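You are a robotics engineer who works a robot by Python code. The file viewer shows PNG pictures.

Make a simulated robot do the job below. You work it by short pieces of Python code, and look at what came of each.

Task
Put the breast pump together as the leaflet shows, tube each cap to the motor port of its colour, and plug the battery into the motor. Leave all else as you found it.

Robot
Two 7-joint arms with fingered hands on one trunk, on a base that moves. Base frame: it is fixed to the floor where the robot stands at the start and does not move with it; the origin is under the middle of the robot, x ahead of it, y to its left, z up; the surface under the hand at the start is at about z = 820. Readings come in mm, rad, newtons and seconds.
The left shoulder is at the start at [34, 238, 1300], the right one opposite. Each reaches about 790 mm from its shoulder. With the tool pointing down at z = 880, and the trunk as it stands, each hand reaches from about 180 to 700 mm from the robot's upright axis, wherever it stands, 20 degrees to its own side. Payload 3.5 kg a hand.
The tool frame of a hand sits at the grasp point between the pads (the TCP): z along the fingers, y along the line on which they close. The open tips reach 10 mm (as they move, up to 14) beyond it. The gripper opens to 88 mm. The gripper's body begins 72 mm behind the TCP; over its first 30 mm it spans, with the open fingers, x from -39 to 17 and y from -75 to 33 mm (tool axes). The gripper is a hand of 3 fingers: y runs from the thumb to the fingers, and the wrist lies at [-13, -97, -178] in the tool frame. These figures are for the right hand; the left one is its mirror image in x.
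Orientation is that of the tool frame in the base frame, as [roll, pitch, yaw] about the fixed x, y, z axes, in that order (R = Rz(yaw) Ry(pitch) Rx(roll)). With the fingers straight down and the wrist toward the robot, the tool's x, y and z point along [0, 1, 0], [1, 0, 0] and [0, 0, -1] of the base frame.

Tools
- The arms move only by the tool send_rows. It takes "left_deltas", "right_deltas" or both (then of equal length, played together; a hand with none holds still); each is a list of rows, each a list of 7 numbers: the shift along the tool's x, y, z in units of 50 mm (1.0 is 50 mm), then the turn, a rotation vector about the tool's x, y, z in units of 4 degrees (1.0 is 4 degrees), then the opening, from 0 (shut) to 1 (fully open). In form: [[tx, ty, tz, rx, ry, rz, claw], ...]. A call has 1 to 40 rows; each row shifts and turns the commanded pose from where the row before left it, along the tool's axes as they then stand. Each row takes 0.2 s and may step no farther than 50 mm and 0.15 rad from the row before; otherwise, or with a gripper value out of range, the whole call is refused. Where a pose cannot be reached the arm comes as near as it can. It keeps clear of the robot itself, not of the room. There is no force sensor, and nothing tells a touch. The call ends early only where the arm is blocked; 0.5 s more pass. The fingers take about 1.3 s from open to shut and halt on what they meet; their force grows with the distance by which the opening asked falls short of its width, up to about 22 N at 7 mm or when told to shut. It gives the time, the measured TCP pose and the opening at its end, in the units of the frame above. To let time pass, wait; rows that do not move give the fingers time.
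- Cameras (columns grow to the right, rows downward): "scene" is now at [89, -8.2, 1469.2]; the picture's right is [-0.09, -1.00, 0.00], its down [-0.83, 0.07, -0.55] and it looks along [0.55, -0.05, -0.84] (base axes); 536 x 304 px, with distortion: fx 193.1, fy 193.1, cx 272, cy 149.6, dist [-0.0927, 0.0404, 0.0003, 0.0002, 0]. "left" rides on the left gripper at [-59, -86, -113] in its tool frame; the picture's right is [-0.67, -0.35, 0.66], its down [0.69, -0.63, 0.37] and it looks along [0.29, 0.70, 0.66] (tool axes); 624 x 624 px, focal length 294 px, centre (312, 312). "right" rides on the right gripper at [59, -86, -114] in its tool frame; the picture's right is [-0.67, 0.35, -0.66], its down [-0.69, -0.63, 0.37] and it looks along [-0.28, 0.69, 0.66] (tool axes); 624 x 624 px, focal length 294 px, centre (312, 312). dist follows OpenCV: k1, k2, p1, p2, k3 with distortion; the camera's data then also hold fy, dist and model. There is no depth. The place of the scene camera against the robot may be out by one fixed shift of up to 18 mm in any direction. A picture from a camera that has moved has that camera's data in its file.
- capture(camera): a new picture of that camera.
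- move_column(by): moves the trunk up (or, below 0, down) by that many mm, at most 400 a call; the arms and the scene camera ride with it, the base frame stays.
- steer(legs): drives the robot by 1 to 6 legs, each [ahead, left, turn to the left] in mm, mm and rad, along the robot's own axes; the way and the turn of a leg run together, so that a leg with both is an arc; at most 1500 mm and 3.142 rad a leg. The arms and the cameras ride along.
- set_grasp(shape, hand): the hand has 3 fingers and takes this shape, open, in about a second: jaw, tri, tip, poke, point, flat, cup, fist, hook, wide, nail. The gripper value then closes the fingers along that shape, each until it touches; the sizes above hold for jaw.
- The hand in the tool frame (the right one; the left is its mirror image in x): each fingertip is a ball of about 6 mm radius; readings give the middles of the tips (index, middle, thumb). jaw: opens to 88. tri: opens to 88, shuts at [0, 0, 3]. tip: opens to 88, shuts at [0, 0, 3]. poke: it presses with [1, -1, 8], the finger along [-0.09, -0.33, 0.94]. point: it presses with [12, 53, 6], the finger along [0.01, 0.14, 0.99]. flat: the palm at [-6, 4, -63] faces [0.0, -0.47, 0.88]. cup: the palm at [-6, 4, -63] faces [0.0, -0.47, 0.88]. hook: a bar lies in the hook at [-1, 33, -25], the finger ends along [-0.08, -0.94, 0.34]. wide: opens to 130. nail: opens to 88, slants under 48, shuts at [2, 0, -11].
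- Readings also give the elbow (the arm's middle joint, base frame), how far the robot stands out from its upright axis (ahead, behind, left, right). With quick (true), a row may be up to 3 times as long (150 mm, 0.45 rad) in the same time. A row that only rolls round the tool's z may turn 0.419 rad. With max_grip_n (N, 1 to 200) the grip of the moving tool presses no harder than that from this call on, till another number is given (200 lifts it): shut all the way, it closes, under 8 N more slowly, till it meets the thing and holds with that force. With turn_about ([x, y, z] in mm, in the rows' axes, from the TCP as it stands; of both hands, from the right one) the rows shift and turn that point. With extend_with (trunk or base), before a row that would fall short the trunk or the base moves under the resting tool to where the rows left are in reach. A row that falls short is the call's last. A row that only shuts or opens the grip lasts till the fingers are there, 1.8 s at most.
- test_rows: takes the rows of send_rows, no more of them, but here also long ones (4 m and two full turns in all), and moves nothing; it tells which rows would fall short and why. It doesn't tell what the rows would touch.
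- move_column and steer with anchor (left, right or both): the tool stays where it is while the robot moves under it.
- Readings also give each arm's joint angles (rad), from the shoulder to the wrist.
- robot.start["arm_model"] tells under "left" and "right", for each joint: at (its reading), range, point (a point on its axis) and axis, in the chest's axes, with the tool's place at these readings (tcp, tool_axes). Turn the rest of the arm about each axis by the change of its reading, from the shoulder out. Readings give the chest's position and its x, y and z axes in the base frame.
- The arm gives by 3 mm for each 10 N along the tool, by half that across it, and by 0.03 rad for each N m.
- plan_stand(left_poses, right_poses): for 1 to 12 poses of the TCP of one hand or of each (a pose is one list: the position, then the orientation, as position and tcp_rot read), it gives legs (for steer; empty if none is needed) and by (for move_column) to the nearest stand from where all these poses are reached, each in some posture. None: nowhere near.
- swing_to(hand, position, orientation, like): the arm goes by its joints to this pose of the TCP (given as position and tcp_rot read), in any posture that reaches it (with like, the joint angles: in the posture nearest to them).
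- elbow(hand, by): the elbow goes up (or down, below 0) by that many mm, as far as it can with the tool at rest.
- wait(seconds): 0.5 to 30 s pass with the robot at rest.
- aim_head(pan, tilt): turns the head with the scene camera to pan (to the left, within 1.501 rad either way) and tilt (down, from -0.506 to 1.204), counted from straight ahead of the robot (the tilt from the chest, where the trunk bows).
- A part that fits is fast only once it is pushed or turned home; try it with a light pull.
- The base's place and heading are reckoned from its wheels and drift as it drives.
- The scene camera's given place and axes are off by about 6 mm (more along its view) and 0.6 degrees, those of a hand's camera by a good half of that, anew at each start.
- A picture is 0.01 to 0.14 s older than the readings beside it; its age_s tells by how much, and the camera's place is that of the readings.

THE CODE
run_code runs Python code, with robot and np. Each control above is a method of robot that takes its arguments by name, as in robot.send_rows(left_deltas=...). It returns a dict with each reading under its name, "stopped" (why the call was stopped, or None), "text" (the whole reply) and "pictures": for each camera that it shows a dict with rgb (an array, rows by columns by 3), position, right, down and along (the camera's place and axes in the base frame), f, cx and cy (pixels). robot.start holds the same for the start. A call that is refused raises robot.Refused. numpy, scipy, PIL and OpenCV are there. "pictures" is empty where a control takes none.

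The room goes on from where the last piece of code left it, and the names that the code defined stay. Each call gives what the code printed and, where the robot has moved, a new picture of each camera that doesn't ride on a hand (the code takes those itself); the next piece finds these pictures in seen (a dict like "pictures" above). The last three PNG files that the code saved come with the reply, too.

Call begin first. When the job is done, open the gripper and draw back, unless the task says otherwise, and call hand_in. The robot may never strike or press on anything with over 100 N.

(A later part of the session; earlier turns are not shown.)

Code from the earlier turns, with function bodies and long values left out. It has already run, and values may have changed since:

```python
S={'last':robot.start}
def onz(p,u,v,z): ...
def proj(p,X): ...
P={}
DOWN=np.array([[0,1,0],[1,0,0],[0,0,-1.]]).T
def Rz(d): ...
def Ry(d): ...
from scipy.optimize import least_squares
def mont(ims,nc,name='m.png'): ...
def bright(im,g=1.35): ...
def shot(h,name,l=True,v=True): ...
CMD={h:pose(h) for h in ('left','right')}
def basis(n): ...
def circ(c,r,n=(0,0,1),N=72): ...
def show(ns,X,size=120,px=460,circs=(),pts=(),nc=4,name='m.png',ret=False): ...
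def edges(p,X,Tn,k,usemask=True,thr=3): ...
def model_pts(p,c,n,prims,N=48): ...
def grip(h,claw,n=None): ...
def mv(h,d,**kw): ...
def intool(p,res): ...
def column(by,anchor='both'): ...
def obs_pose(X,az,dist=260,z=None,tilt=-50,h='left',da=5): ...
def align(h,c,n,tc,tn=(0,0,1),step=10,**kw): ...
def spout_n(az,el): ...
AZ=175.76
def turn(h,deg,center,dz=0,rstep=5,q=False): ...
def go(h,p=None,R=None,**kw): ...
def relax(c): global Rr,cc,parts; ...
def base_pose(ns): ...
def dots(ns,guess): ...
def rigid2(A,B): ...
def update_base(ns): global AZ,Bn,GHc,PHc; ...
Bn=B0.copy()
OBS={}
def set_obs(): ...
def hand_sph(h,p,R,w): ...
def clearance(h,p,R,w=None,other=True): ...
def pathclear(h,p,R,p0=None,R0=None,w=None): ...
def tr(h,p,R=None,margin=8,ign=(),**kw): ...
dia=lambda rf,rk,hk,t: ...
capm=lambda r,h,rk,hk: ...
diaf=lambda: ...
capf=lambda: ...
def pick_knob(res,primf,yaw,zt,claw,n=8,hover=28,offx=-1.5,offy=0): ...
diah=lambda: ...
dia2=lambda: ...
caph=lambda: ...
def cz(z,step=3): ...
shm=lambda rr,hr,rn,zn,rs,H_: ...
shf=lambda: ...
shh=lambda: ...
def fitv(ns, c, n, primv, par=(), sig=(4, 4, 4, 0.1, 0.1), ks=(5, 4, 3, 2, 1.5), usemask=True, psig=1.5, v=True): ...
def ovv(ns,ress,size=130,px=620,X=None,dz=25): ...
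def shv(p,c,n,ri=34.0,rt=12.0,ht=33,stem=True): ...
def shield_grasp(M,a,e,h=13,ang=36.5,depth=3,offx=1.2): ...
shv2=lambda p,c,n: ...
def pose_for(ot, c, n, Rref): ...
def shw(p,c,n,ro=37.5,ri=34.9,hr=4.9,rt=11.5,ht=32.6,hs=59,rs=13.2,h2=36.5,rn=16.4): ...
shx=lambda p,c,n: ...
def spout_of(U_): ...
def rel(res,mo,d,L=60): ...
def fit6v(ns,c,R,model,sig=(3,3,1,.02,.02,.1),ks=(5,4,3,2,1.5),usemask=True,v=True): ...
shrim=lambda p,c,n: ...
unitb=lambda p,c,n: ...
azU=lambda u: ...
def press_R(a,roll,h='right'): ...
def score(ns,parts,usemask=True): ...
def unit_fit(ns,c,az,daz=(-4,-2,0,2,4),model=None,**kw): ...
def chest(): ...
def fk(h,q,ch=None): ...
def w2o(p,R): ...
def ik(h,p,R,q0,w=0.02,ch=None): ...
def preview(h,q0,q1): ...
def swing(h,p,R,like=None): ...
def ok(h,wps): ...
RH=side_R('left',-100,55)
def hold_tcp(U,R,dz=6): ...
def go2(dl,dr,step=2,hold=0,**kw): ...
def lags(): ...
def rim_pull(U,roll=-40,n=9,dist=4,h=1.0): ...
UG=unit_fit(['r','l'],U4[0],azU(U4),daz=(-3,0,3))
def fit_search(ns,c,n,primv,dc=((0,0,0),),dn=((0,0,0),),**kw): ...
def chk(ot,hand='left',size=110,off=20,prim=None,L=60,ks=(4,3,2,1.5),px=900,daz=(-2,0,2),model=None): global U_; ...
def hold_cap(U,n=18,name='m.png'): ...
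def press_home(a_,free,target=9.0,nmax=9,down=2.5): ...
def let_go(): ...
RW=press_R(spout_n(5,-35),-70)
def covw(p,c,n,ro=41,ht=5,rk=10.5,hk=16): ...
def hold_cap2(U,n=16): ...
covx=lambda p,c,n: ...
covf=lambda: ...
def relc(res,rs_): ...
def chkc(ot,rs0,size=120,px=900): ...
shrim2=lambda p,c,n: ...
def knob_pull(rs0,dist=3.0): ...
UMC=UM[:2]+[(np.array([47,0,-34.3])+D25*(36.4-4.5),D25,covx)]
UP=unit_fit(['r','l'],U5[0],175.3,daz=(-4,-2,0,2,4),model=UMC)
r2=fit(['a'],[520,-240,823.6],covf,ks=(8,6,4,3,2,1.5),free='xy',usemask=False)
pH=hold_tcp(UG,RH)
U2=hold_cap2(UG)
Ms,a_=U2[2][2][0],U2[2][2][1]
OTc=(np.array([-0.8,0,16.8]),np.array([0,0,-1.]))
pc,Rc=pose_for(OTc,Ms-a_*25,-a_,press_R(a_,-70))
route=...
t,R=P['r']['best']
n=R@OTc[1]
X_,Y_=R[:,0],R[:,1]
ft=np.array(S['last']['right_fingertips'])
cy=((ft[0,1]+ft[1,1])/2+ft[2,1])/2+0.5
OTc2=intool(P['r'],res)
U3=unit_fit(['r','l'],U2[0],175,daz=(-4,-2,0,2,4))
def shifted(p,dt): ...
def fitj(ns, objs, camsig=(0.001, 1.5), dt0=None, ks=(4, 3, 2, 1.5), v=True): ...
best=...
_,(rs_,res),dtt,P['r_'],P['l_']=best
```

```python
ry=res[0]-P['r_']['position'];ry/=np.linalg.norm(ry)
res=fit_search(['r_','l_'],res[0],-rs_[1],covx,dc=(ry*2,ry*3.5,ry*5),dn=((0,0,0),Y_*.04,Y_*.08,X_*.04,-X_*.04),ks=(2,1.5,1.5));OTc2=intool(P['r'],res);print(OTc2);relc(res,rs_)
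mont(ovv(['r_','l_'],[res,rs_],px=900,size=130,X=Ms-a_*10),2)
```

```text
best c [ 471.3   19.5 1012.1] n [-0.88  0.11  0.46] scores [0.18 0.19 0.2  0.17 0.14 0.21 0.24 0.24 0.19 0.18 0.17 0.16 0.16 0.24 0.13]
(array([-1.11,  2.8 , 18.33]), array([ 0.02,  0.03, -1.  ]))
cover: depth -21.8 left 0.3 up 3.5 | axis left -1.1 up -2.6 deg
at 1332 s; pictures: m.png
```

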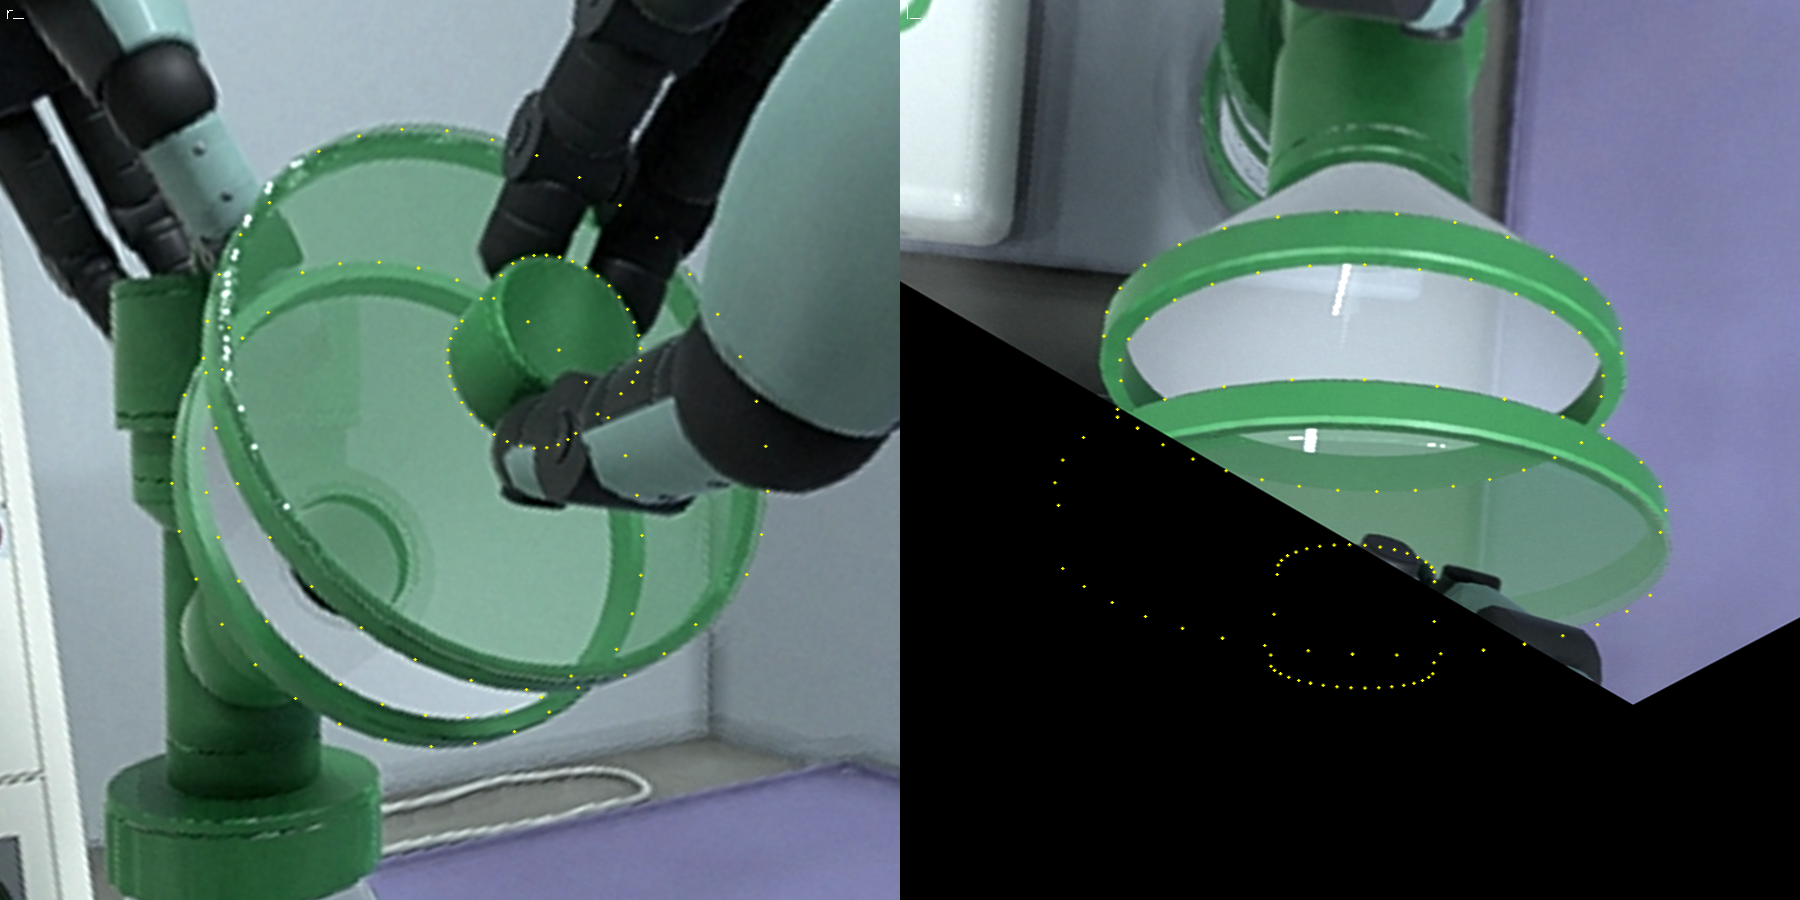

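```python
Ms,a_=rs_[0],rs_[1]
Lcam=P['l_']
align('right',res[0],res[1],Ms-a_*6,-a_,step=10)
def chkc2(ot,rs0,size=120,px=900,rim=shrim2):
    shot('right','r',v=False);q=shot('left','l',l=False)
    for k in ('position','right','down','along'): q[k]=Lcam[k]
    t,R=P['r']['best'];n=R@ot[1];X_,Y_=R[:,0],R[:,1];c0=t+R@ot[0];ry=c0-P['r']['position'];ry/=np.linalg.norm(ry)
    res=fit_search(['r','l'],c0,n,covx,dc=((0,0,0),ry*2,-ry*2,-X_*2),dn=((0,0,0),X_*.04,-X_*.04,Y_*.04,-Y_*.04),ks=(2,1.5,1.5));o=intool(P['r'],res);print(o)
    rs=fitv(['r','l'],rs0[0],rs0[1],rim,ks=(2,1.5),sig=(1,1,1,.01,.01));relc(res,rs)
    mont(ovv(['r','l'],[res,rs],px=px,size=size,X=rs0[0]),2)
    return res,o,rs
res,OTc3,rs2=chkc2(OTc2,rs_)
```

```text
right [ 467.    20.4 1006.5] err [ 1.  -1.4 -1.7] [ 0.  -0.1 -0.3] w 14.7 elb [185.2, -208.3, 1020.5] t 1332.5
best c [ 484.4   17.9 1002.3] n [-0.91  0.08  0.41] scores [0.29 0.24 0.28 0.21 0.26 0.2  0.18 0.19 0.17 0.22 0.21 0.19 0.2  0.22 0.19 0.2  0.2  0.11 0.13 0.12]
(array([-1.02,  3.19, 18.24]), array([ 0.  ,  0.03, -1.  ]))
fitv c [ 489.5   17.3 1000.1] n [ 0.9  -0.09 -0.42] par [] med 0.21 80
cover: depth -5.6 left 0.1 up -0.2 | axis left 0.8 up 0.6 deg
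at 1333 s; pictures: scene, m.png
```

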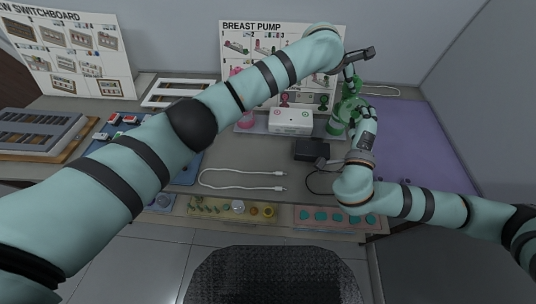

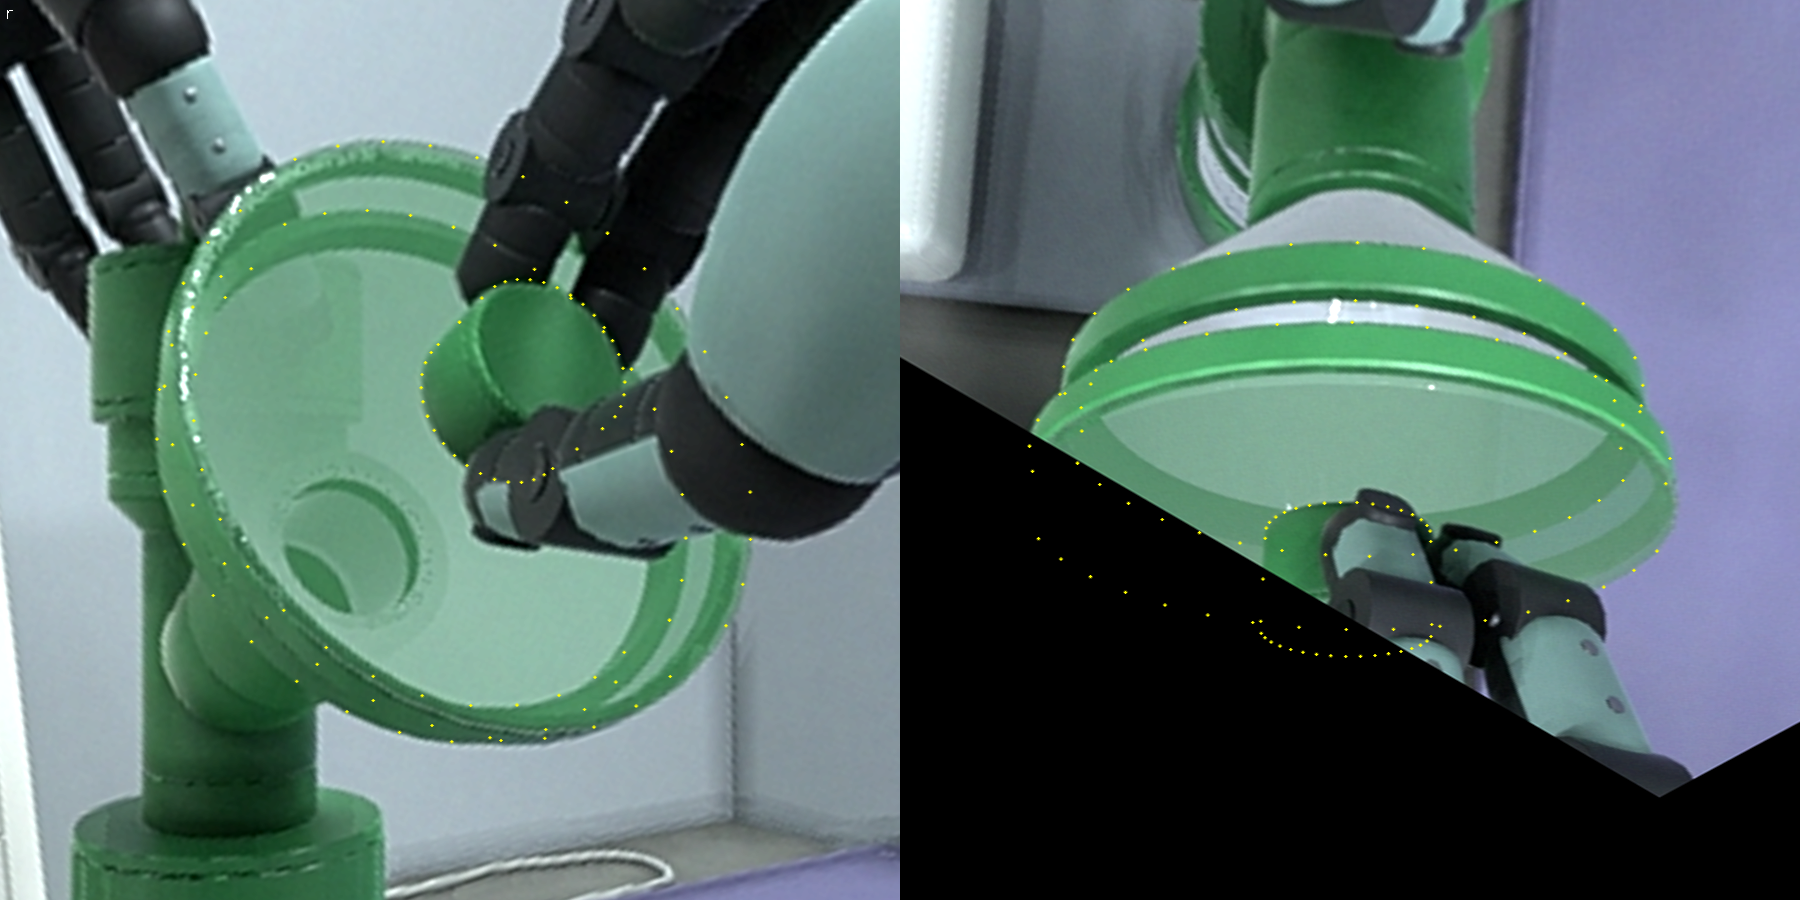

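```python
l0,r0=lags()
go('right',CMD['right'][0]+a_*10.3+[0,0,.2],step=3)
l,r=lags();print('lag',-(r-r0)@a_,S['last']['right_fingertips'])
res,OTc4,rs3=chkc2(OTc3,rs2)
```

```text
right [ 475.3   20.  1004.6] err [-0.  -0.8  0.5] [-0.  -0.1 -0.3] w 14.7 elb [189.8, -207.0, 1020.8] t 1333.8
lag 0.3253093119739354 [[5.5, 16.0, 2.8], [-11.0, 12.9, 3.9], [0.4, -13.3, 3.2]]
best c [492.2  17.5 998.3] n [-0.91  0.08  0.41] scores [0.3  0.3  0.27 0.29 0.28 0.18 0.18 0.18 0.18 0.18 0.23 0.23 0.22 0.23 0.23 0.11 0.2  0.11 0.1  0.12]
(array([-0.82,  3.03, 18.17]), array([ 0.  ,  0.03, -1.  ]))
fitv c [ 489.3   17.2 1000. ] n [ 0.9  -0.09 -0.42] par [] med 0.21 74
cover: depth 3.3 left 0.6 up -0.4 | axis left 0.7 up 0.9 deg
at 1334 s; pictures: scene, m.png
```

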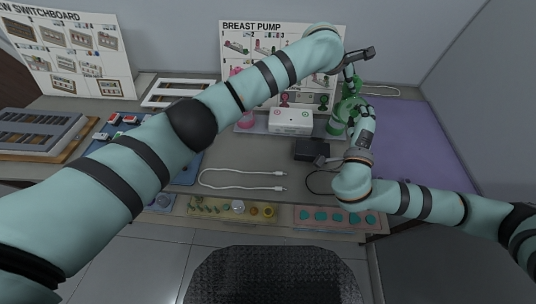

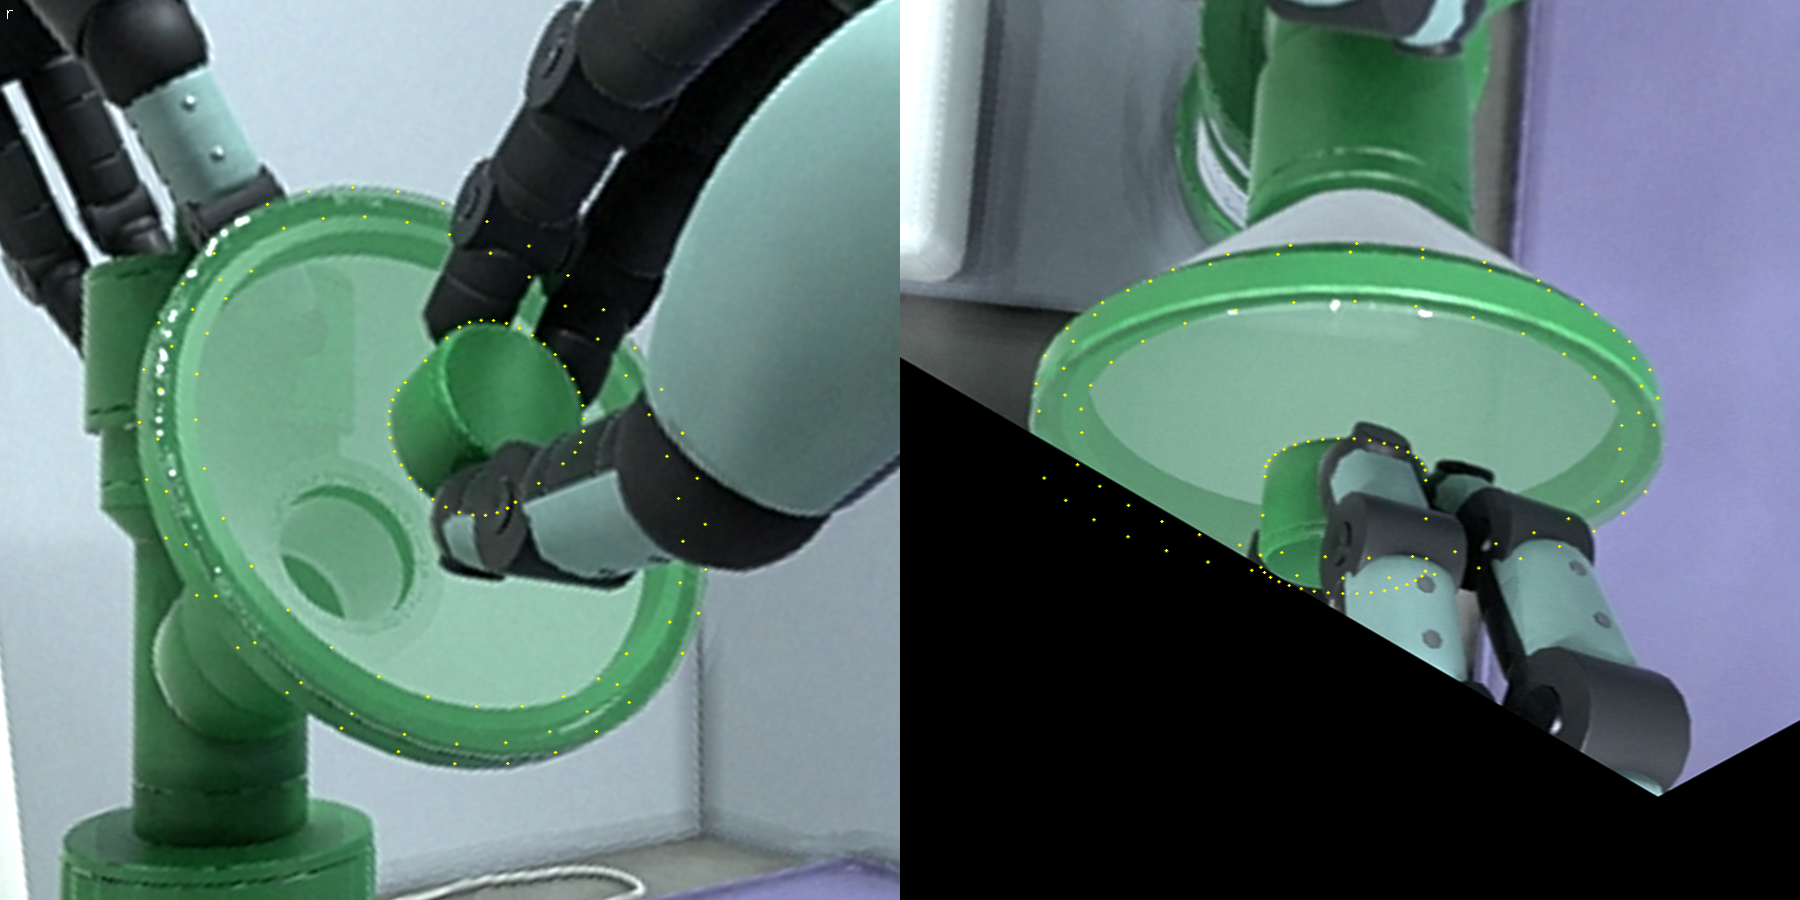

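```python
R=CMD['right'][1]
mv('right',a_*2.0,q=True)
grip('right',0.33,22)
mv('right',R@np.array([0.5,2.0,0]),step=4,q=True)
shot('left','l0',l=False)
press_home(a_,2.0,target=9)
shot('right','r',v=False);shot('left','l',v=False)
mont(show(['l0','l3','l','r3','r'],Ms,size=130,px=600,ret=True),3,'a.png')
print(dots(['l'],Bn[[0,2]])-Bn[[0,2]])
res=knob_pull(rs3,dist=3.5)
```

```text
grip right 28.8 [[4.8, 18.3, 3.4], [-9.6, 20.2, 3.2], [-0.3, -19.8, 2.5]] None
adv 1.3 lagR 2.7 [-2.5  0.7  0.9] L [0.3 0.2 2.2] 40.1 29.3
adv 1.8 lagR 4.2 [-3.8  0.9  1.6] L [0.5 0.2 2.4] 40.2 29.9
adv 2.4 lagR 5.6 [-4.9  1.4  2.5] L [-0.4  1.2  1.2] 40.9 31.1
adv 2.3 lagR 7.7 [-6.4  2.4  4. ] L [0.2 1.5 1.2] 41.0 30.0
adv 2.3 lagR 9.5 [-8.1  2.2  4.8] L [-0.3  1.8  0.8] 41.7 28.4
[[ 0.18  0.11 -0.01]
 [  nan   nan   nan]]
best c [493.3  18.  996.9] n [-0.9   0.09  0.44] scores [0.3  0.3  0.11]
(array([-1.51, -1.08, 18.02]), array([ 0.02,  0.05, -1.  ]))
grip right 15.3 [[4.8, 13.0, 4.2], [-9.0, 12.2, 2.0], [-0.4, -15.6, 2.1]] None
closed right 15.0 [[4.8, 13.0, 4.2], [-9.0, 12.2, 2.0], [-0.4, -15.6, 2.1]]
moved -1.3 lag 2.2 L [-0.3 -0.4 -0.2] [[4.8, 13.0, 4.2], [-8.7, 12.3, 4.0], [-0.4, -15.6, 2.1]]
grip right 36.2 [[4.8, 23.2, 3.6], [-8.6, 24.1, 3.7], [0.0, -25.3, 3.8]] None
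at 1350 s; pictures: scene, a.png, m.png
```

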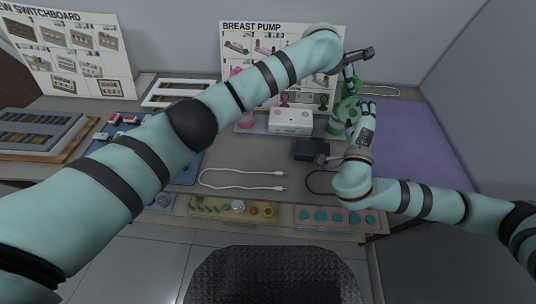

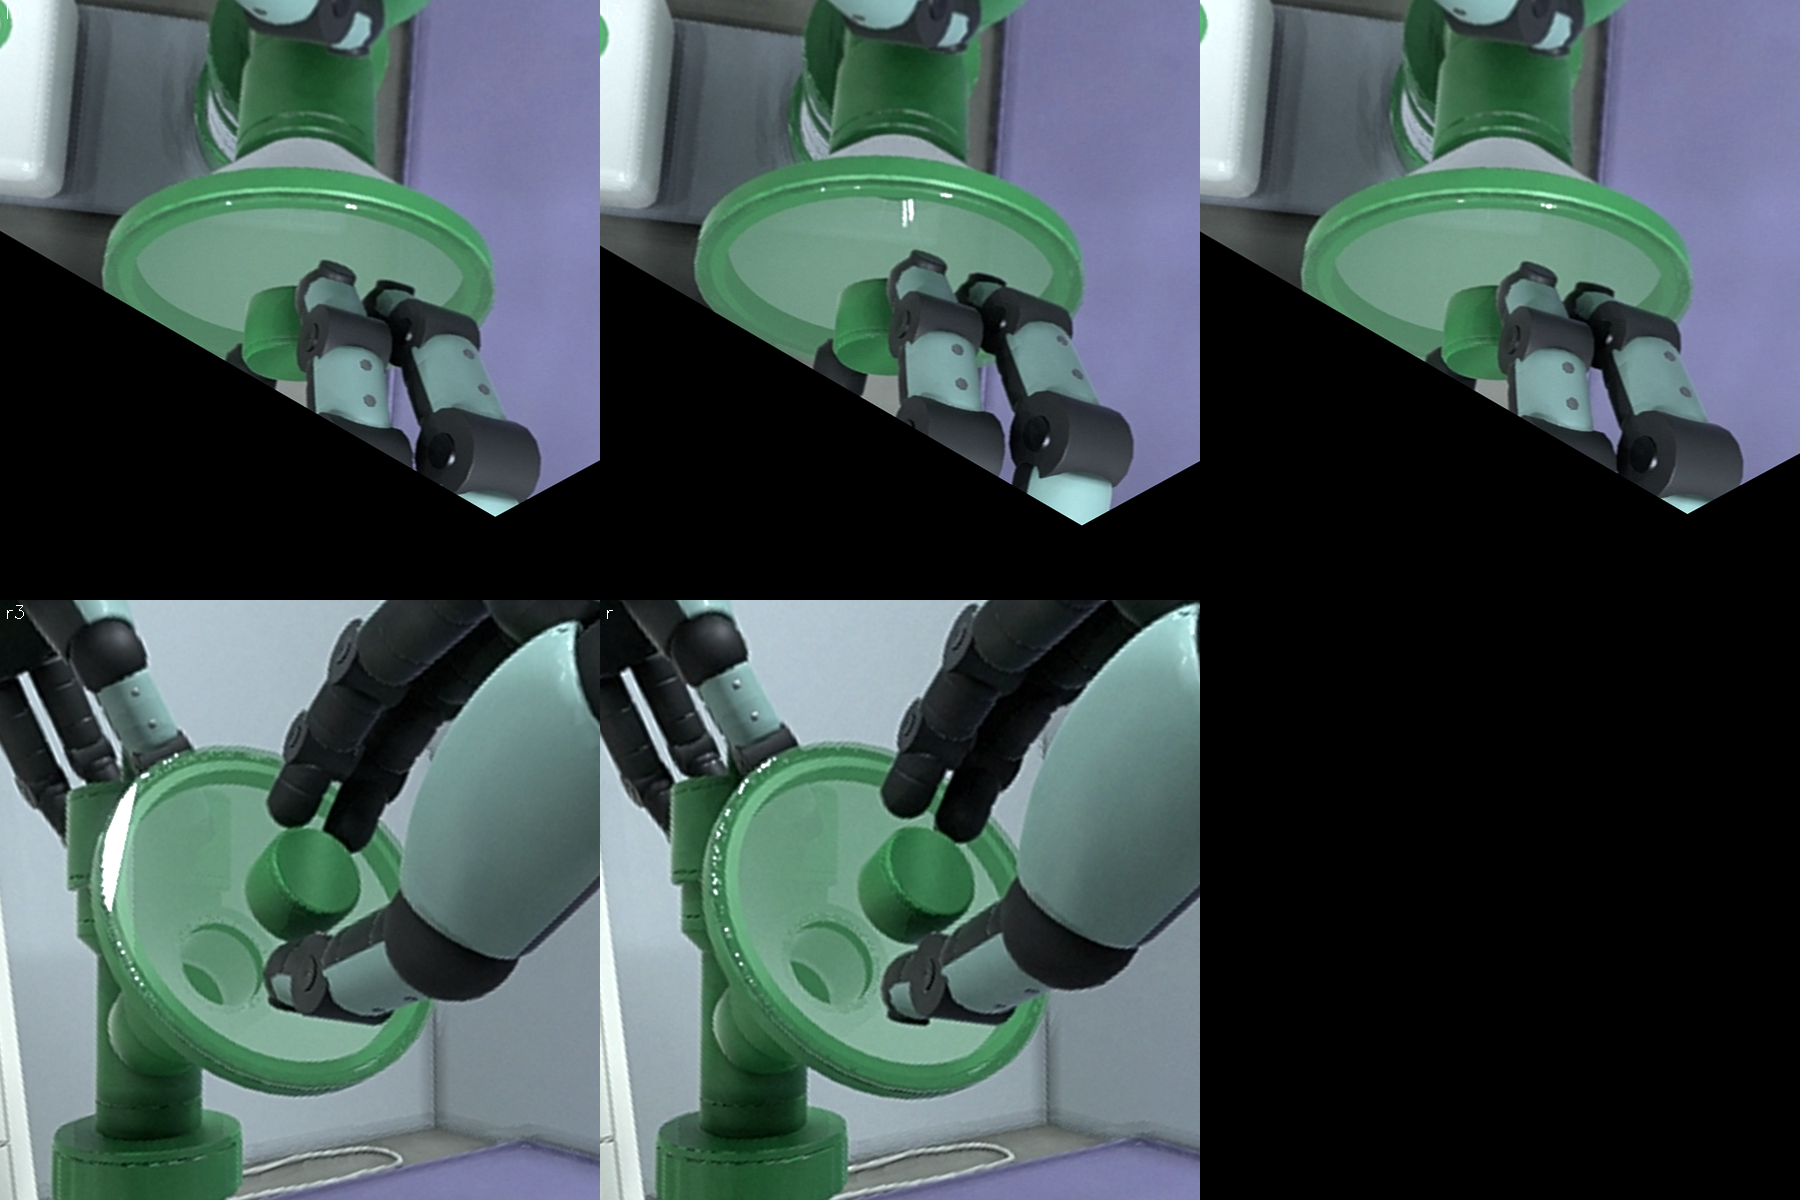

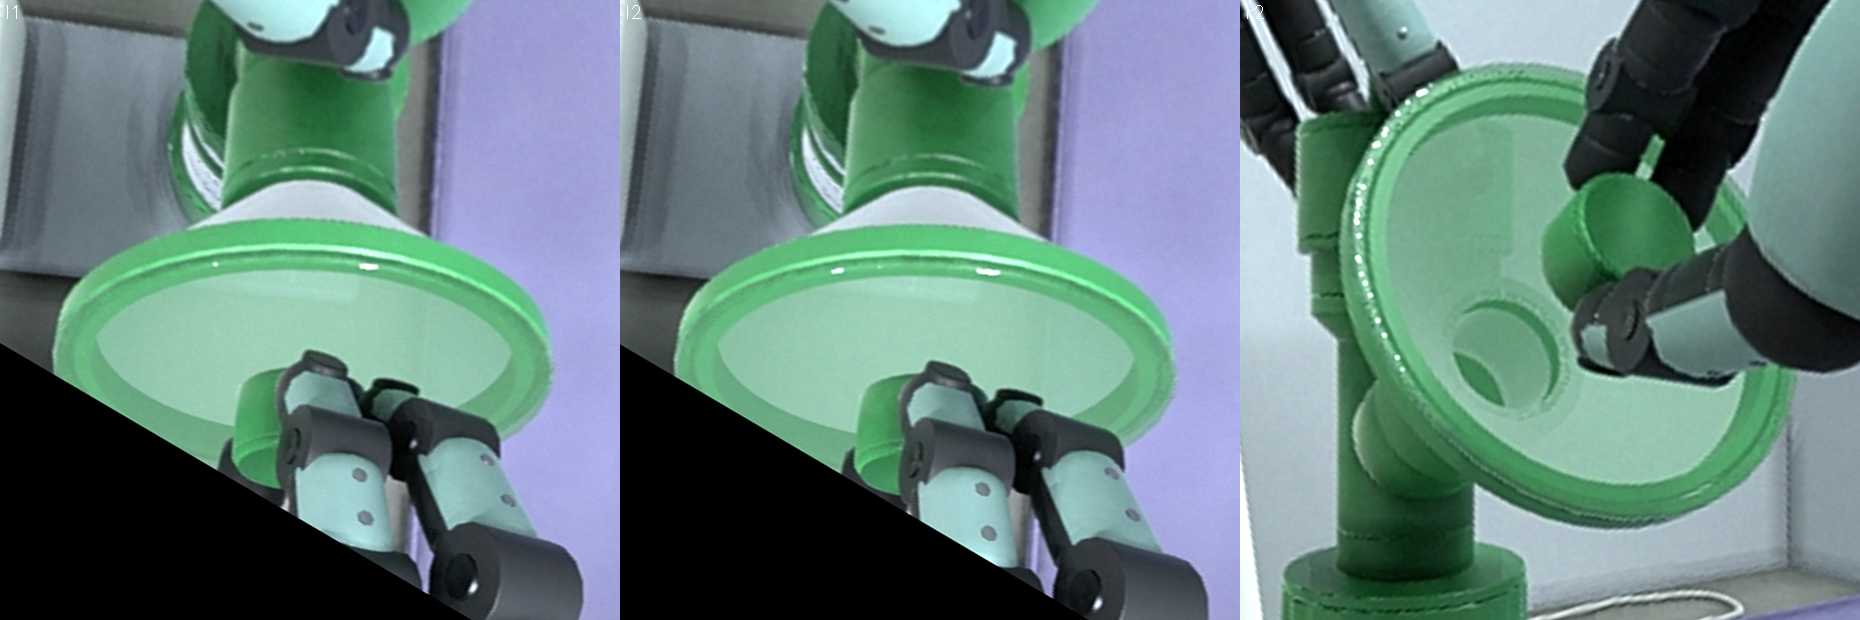

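```python
mv('right',-a_*15,step=8,q=True);mv('right',-a_*25,step=15,q=True)
shot('right','r');shot('left','l')
U5=unit_fit(['r','l'],U3[0],azU(U3),daz=(-4,-2,0,2,4),model=UMC)
if abs(azU(U5)-175.3)>1.5: turn('left',175.3-azU(U5),U5[0])
let_go()
shot('right','r');shot('left','l')
UG=unit_fit(['r','l'],U5[0],175.3,daz=(-4,-2,0,2,4),model=UMC)
mont(ovv(['r','l'],UG[2],px=800,size=240,X=UG[0]+[-40,0,-50]),2)
```

```text
loc 55 dt [-0.13  0.6  -0.39] dr [ 0.12 -0.01  0.04] rms 0.032
loc 14 dt [0.6  0.48 0.31] dr [ 0.03 -0.05  0.01] rms 0.011
unit c [ 568.4   10.7 1019. ] z [-0.01  0.01  1.  ] az 173.9 scores [0.35 0.35 0.35 0.35 0.18] shield [493.1  18.6 997.6]
grip left 53.9 [[-5.0, 32.5, 4.6], [9.1, 32.2, 2.7], [-0.5, -34.3, 2.9]] None
grip left 66.2 [[-4.5, 37.7, 4.0], [8.2, 39.3, 2.5], [0.0, -39.3, 2.9]] None
loc 54 dt [-0.19  0.63 -0.34] dr [ 0.12 -0.01  0.04] rms 0.031
loc 12 dt [0.41 0.03 0.36] dr [ 0.03 -0.06 -0.03] rms 0.024
unit c [ 570.     8.7 1019.1] z [-0. -0.  1.] az 173.8 scores [0.43 0.42 0.42 0.42 0.26] shield [494.6  16.9 998.1]
at 1358 s; pictures: scene, m.png
```

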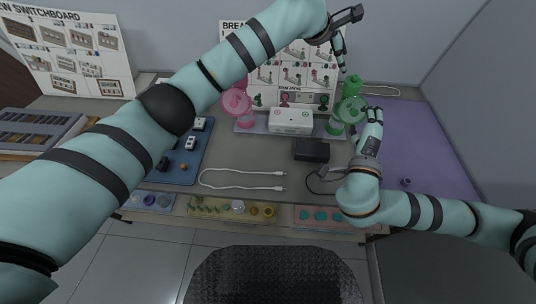

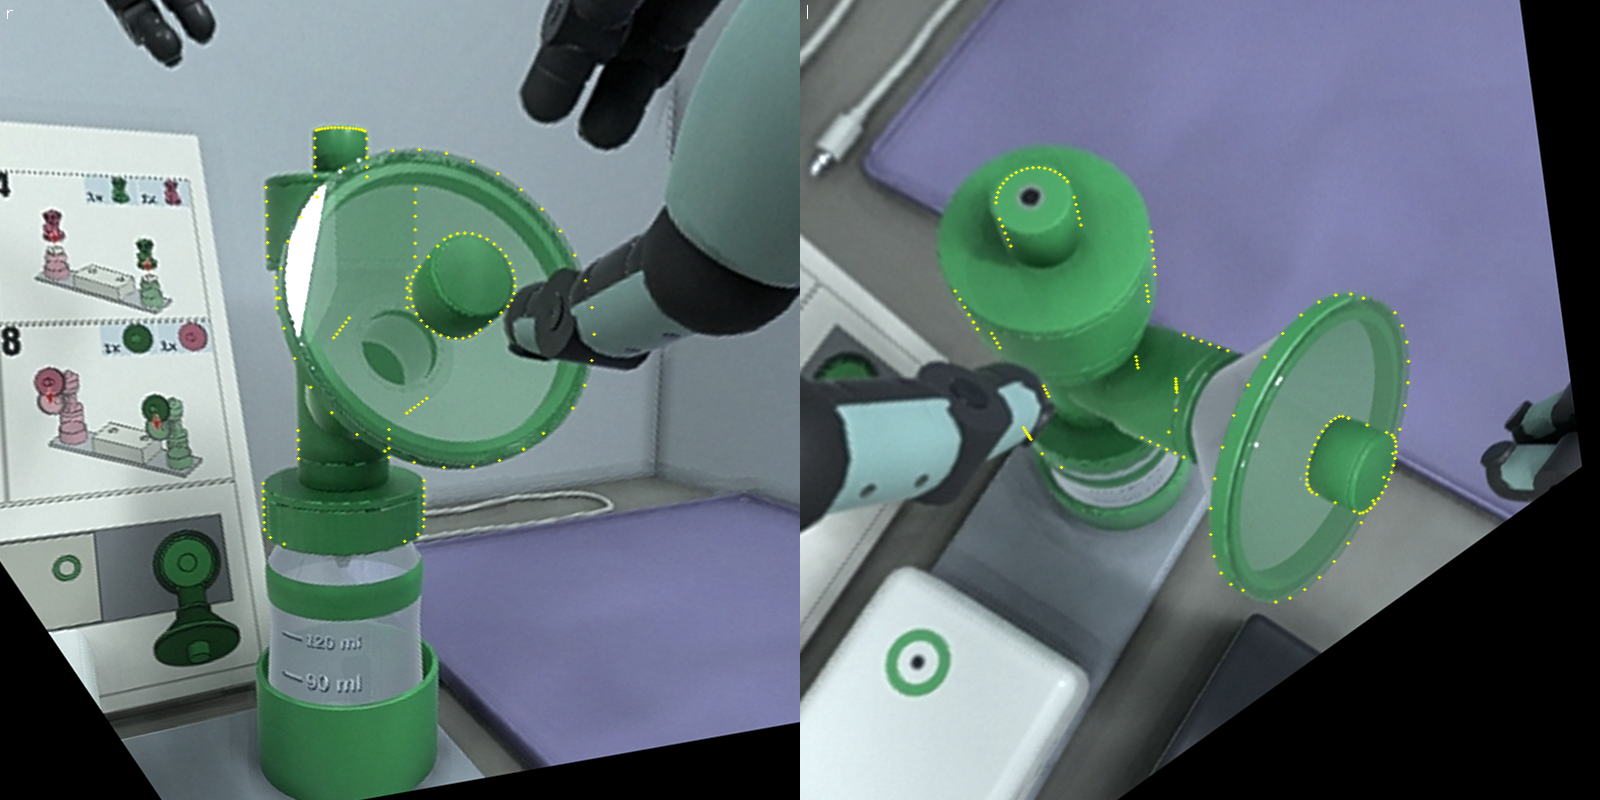

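```python
def set_obs():
    OBS.clear()
    for k,U in (('g',UG),('p',UP)):
        c=U[0];az=azU(U)
        OBS[k]=[(np.array([c[0],c[1],z]),33 if z<870 else 28 if z<940 else 17 if z<990 else 25) for z in np.arange(845,1031,15)]+[(np.array([c[0],c[1],1044.]),10)]
        d=spout_n(az,25);m=np.array([c[0],c[1],984.5])+spout_n(az,0)*47
        OBS[k]+=[(m-d*6,19),(m+d*15,24)]+[(x,5) for x in circ(m+d*35,38,d,24)]+[(x,6) for x in circ(m+d*32,22,d,10)]+[(m+d*43,13)]
    u=spout_n(AZ-90,0);v=spout_n(AZ,0);mc=(Bn[0]+Bn[1])/2+v*13
    OBS['motor']=[(np.array([*(mc+u*a+v*b)[:2],z]),11) for a in np.linspace(-66,66,12) for b in np.linspace(-30,30,6) for z in (870.4,852)]
set_obs()
tr('left',[560,200,1160],RH,q=True)
pl_,Rl_=obs_pose([380,190,825],-60,dist=200,z=960,tilt=-15);print(pl_)
wl=[(np.array([430,330,1120.]),Rz(-60)@Ry(-20)@DOWN),(pl_,Rl_)]
if ok('left',wl):
    for w in wl: tr('left',*w,q=True)
wr=[(np.array([420,20,960.]),Rz(30)@Ry(-30)@DOWN),(np.array([400,40,900.]),Rz(60)@Ry(-10)@DOWN)]
if ok('right',wr):
    for w in wr: tr('right',*w,q=True,claw=0.5)
shot('right','p0');shot('left','p1')
mont([bright(P[n]['rgb'],1.3) for n in ('p0','p1')],2)
print(S['last']['right_joint angles'],S['last']['left_joint angles'])
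```

```text
[392.04 305.81 871.81]
4 rows: every row is in reach
5 rows: every row is in reach
loc 48 dt [-0.64 -0.58 -0.07] dr [-0.01 -0.    0.02] rms 0.032
loc 31 dt [-0.6  -1.   -0.01] dr [ 0.03  0.02 -0.13] rms 0.035
[1.546, 1.354, -2.08, 2.131, -0.099, -0.075, 1.511] [0.255, 0.579, -0.508, 2.119, 1.089, -1.169, 0.143]
at 1370 s; pictures: scene, m.png
```

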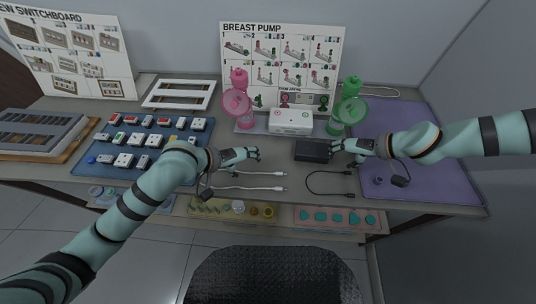

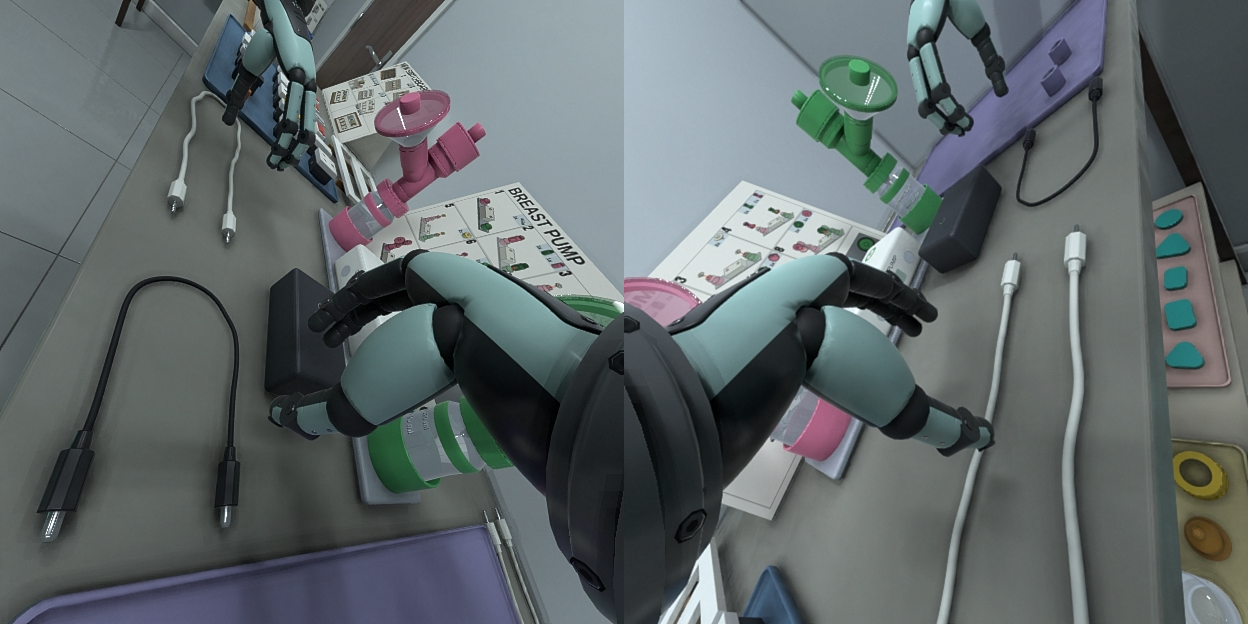

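```python
tr('left',[400,380,960],q=True)
shot('left','p2')
for i,(p_,R_) in enumerate([([400,130,870],Rz(60)@Ry(-10)@DOWN),([440,215,875],Rz(40)@DOWN),([410,250,880],Rz(20)@Ry(-5)@DOWN)]):
    if ok('right',[(np.array(p_,float),R_)]):
        tr('right',p_,R_,q=True);shot('right','q%d'%i)
A1=onz(P['p0'],229,222,826);A2=onz(P['p0'],177,190,826);K1=onz(P['p0'],228,485,826);K2=onz(P['p0'],67,482,826);print(A1,A2,K1,K2)
mont(show(['p0','q0','q1','q2'],A1,size=60,px=450,ret=True)+show(['p0','q0','q1','q2'],A2,size=60,px=450,ret=True)+show(['p0','p1'],K1,size=60,px=450,ret=True)+show(['p0','p1'],K2,size=60,px=450,ret=True),4)
```

```text
loc 30 dt [-0.98 -0.56 -0.1 ] dr [ 0.02  0.02 -0.14] rms 0.049
1 rows: every row is in reach
loc 30 dt [-0.34  0.03 -0.44] dr [ 0.04  0.01 -0.  ] rms 0.046
1 rows: every row is in reach
loc 31 dt [-0.34 -0.67 -0.84] dr [ 0.01 -0.01 -0.04] rms 0.039
1 rows: every row is in reach
loc 49 dt [-1.43  0.4  -0.08] dr [-0.08 -0.04 -0.01] rms 0.026
[394.98 212.43 826.  ] [344.22 214.37 826.  ] [399.04  -7.79 826.  ] [323.91  -2.2  826.  ]
at 1375 s; pictures: scene, m.png
```

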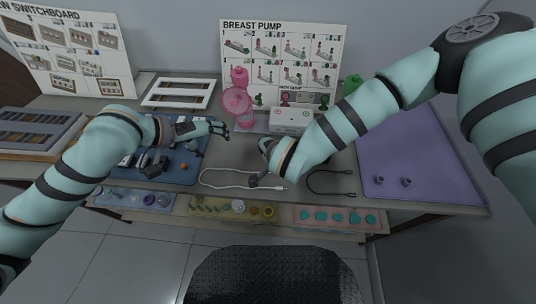

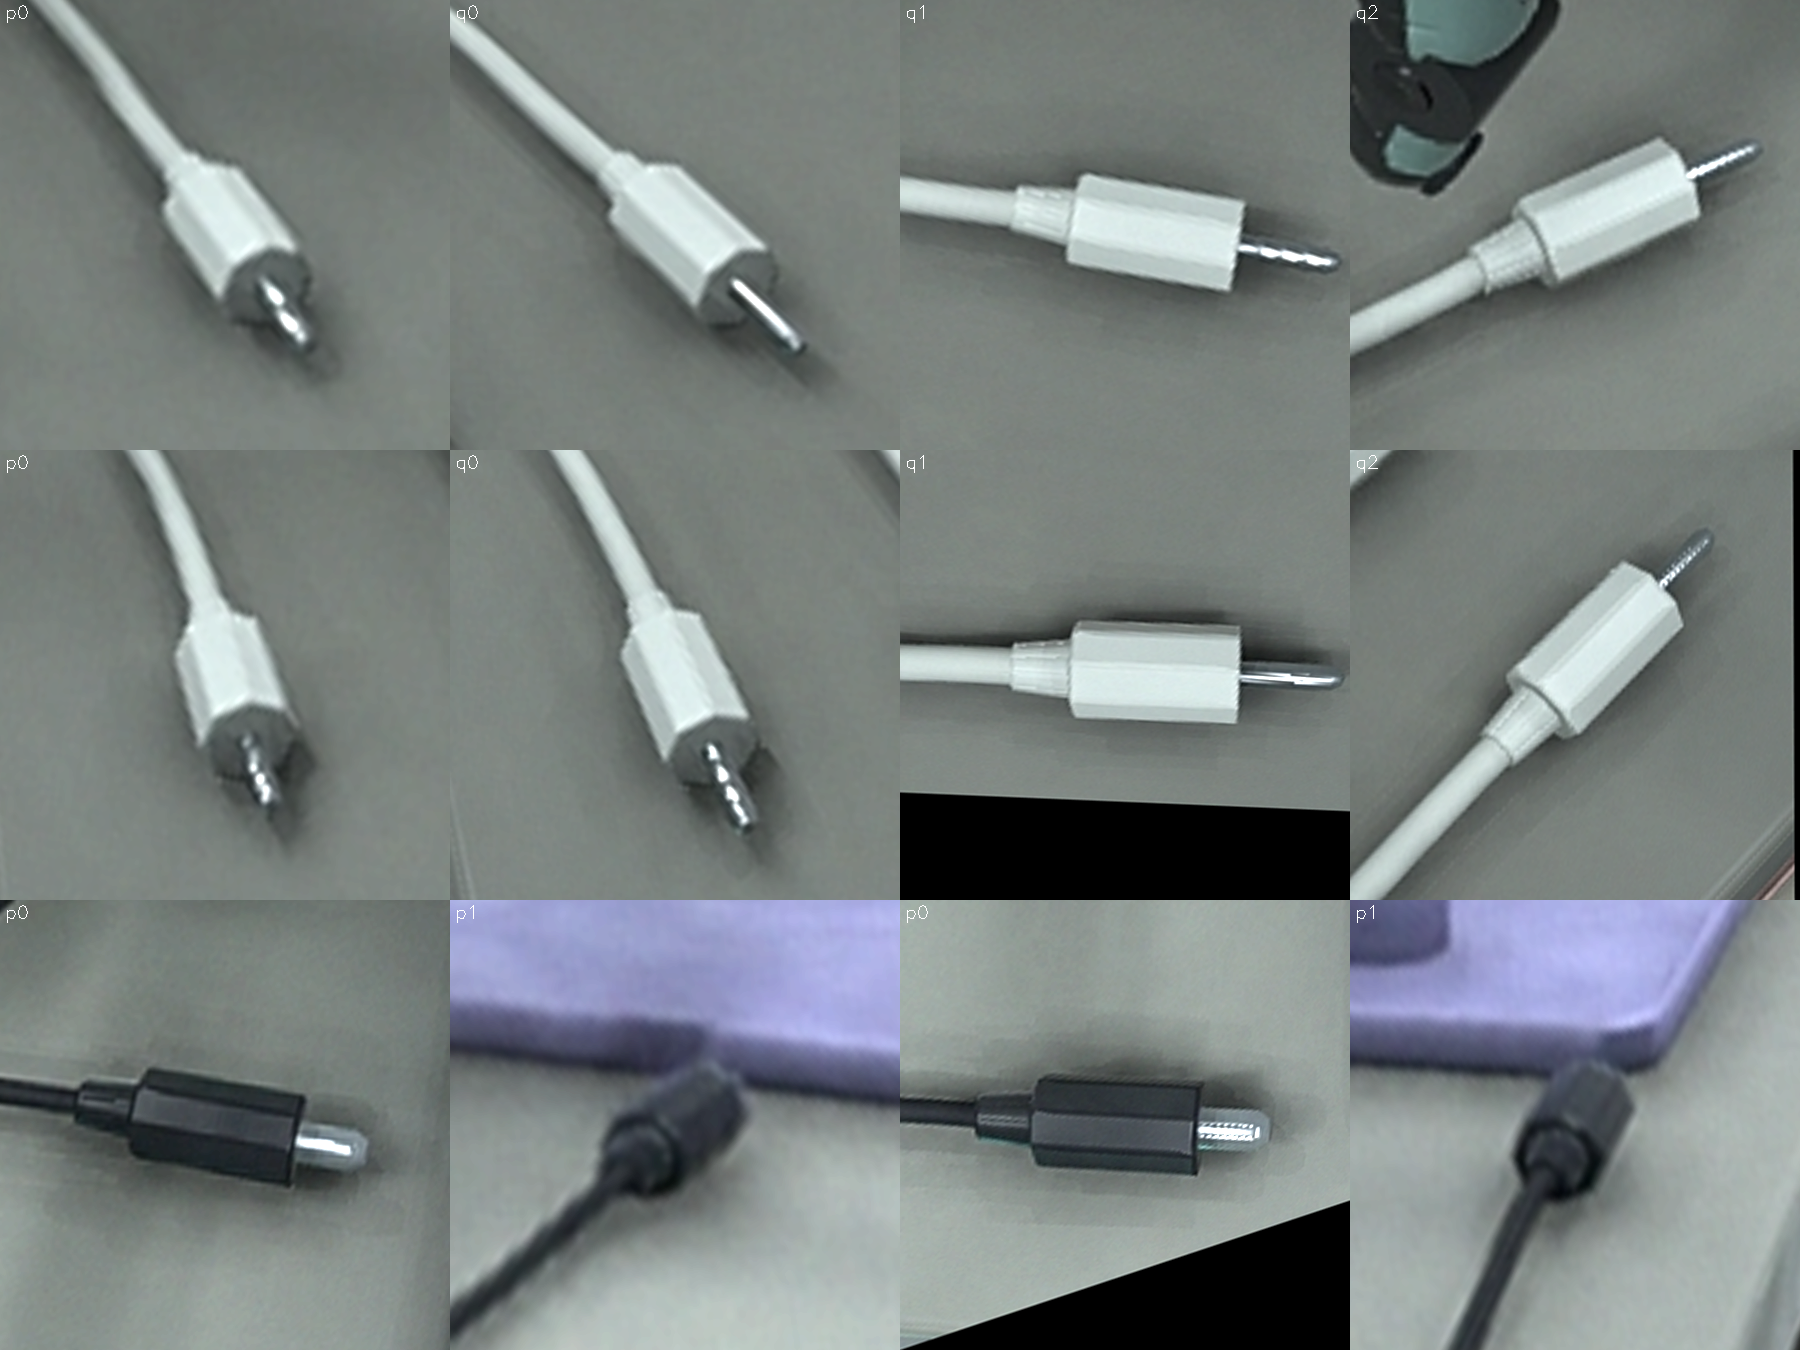

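```python
if '_mp0' not in globals(): _mp0=model_pts
def model_pts(p,c,n,prims,N=48):
    std=[x for x in prims if x[0] in 'cs'];X=[];Tn=[]
    if std:
        a,b=_mp0(p,c,n,std,N);X.append(a);Tn.append(b)
    n=np.array(n,float)/np.linalg.norm(n)
    for x in prims:
        if x[0]=='b':  # rounded tip
            o=c+n*x[1];v=p['position']-o;v/=np.linalg.norm(v);u=-n+v*(v@n);u/=np.linalg.norm(u);w=np.cross(v,u);t=np.linspace(-1,1,7)[:,None]
            X.append(o+x[2]*(np.cos(t)*u+np.sin(t)*w));Tn.append(-np.sin(t)*u+np.cos(t)*w)
    return np.vstack(X),np.vstack(Tn)
def plugw(p,c,n,rb=6.3,L=22,rp=1.75,Lp=14):
    h=(p['position']-c)@n
    pr=[('s',1,L-1,rb,10),('s',-Lp+rp,-2.5 if h>0 else -1,rp,8),('b',-Lp+rp,rp)]
    pr+=[('c',0,rb,[(-70,70)])] if h>0 else [('c',0,rb,[(-70,70)]),('c',0,rb,[(110,140),(220,250)])]
    pr+=[('c',L,rb,[(40,80),(-80,-40)])]
    return pr
PA1=fit_search(['q0','q1','q2'],A1+[0,-11,1],[0,1,0],plugw,dc=((0,0,0),(1.5,0,0),(-1.5,0,0)),dn=((0,0,0),(.08,0,0),(-.08,0,0)),par=(6.3,22,1.75,14),sig=(3,3,1.5,.1,.1),ks=(4,3,2,1.5),psig=.7)
PA1=fitv(['q0','q1','q2'],PA1[0],PA1[1],plugw,par=(6.3,22,1.75,14),ks=(2,1.5),psig=.7)
PA2=fit_search(['q0','q1','q2'],A2+[0,-11,1],[0,1,0],plugw,dc=((0,0,0),(1.5,0,0),(-1.5,0,0)),dn=((0,0,0),(.08,0,0),(-.08,0,0)),par=(6.3,22,1.75,14),sig=(3,3,1.5,.1,.1),ks=(4,3,2,1.5),psig=.7)
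PA2=fitv(['q0','q1','q2'],PA2[0],PA2[1],plugw,par=(6.3,22,1.75,14),ks=(2,1.5),psig=.7)
PK1=fitv(['p0'],K1+[0,-11,1],[0,1,0],plugw,par=(6.3,22,2.75,9.5),sig=(3,3,.1,.1,.1),ks=(4,3,2,1.5),psig=.7)
mont(ovv(['q0','q1','q2'],PA1,size=55,dz=5,px=600)+ovv(['q0','q1'],PA2,size=55,dz=5,px=600)+ovv(['p0'],PK1,size=55,dz=5,px=600),3)
```

```text
best c [393.8 201.2 826.9] n [0.03 1.   0.04] scores [0.38 0.39 0.22 0.22 0.24 0.22 0.41 0.36 0.39]
fitv c [393.9 201.7 826.7] n [0.01 1.   0.09] par [ 5.98 22.65  1.72 14.14] med 0.28 104
best c [343.6 202.6 827.5] n [0.03 1.   0.04] scores [0.32 0.4  0.3  0.26 0.29 0.23 0.42 0.31 0.23]
fitv c [343.4 202.4 828.2] n [0.03 1.   0.03] par [ 6.01 21.69  1.71 13.18] med 0.25 123
fitv c [398.5 -17.7 827. ] n [0.05 1.   0.05] par [ 7.27 21.23  1.64  9.12] med 0.19 67
at 1375 s; pictures: m.png
```

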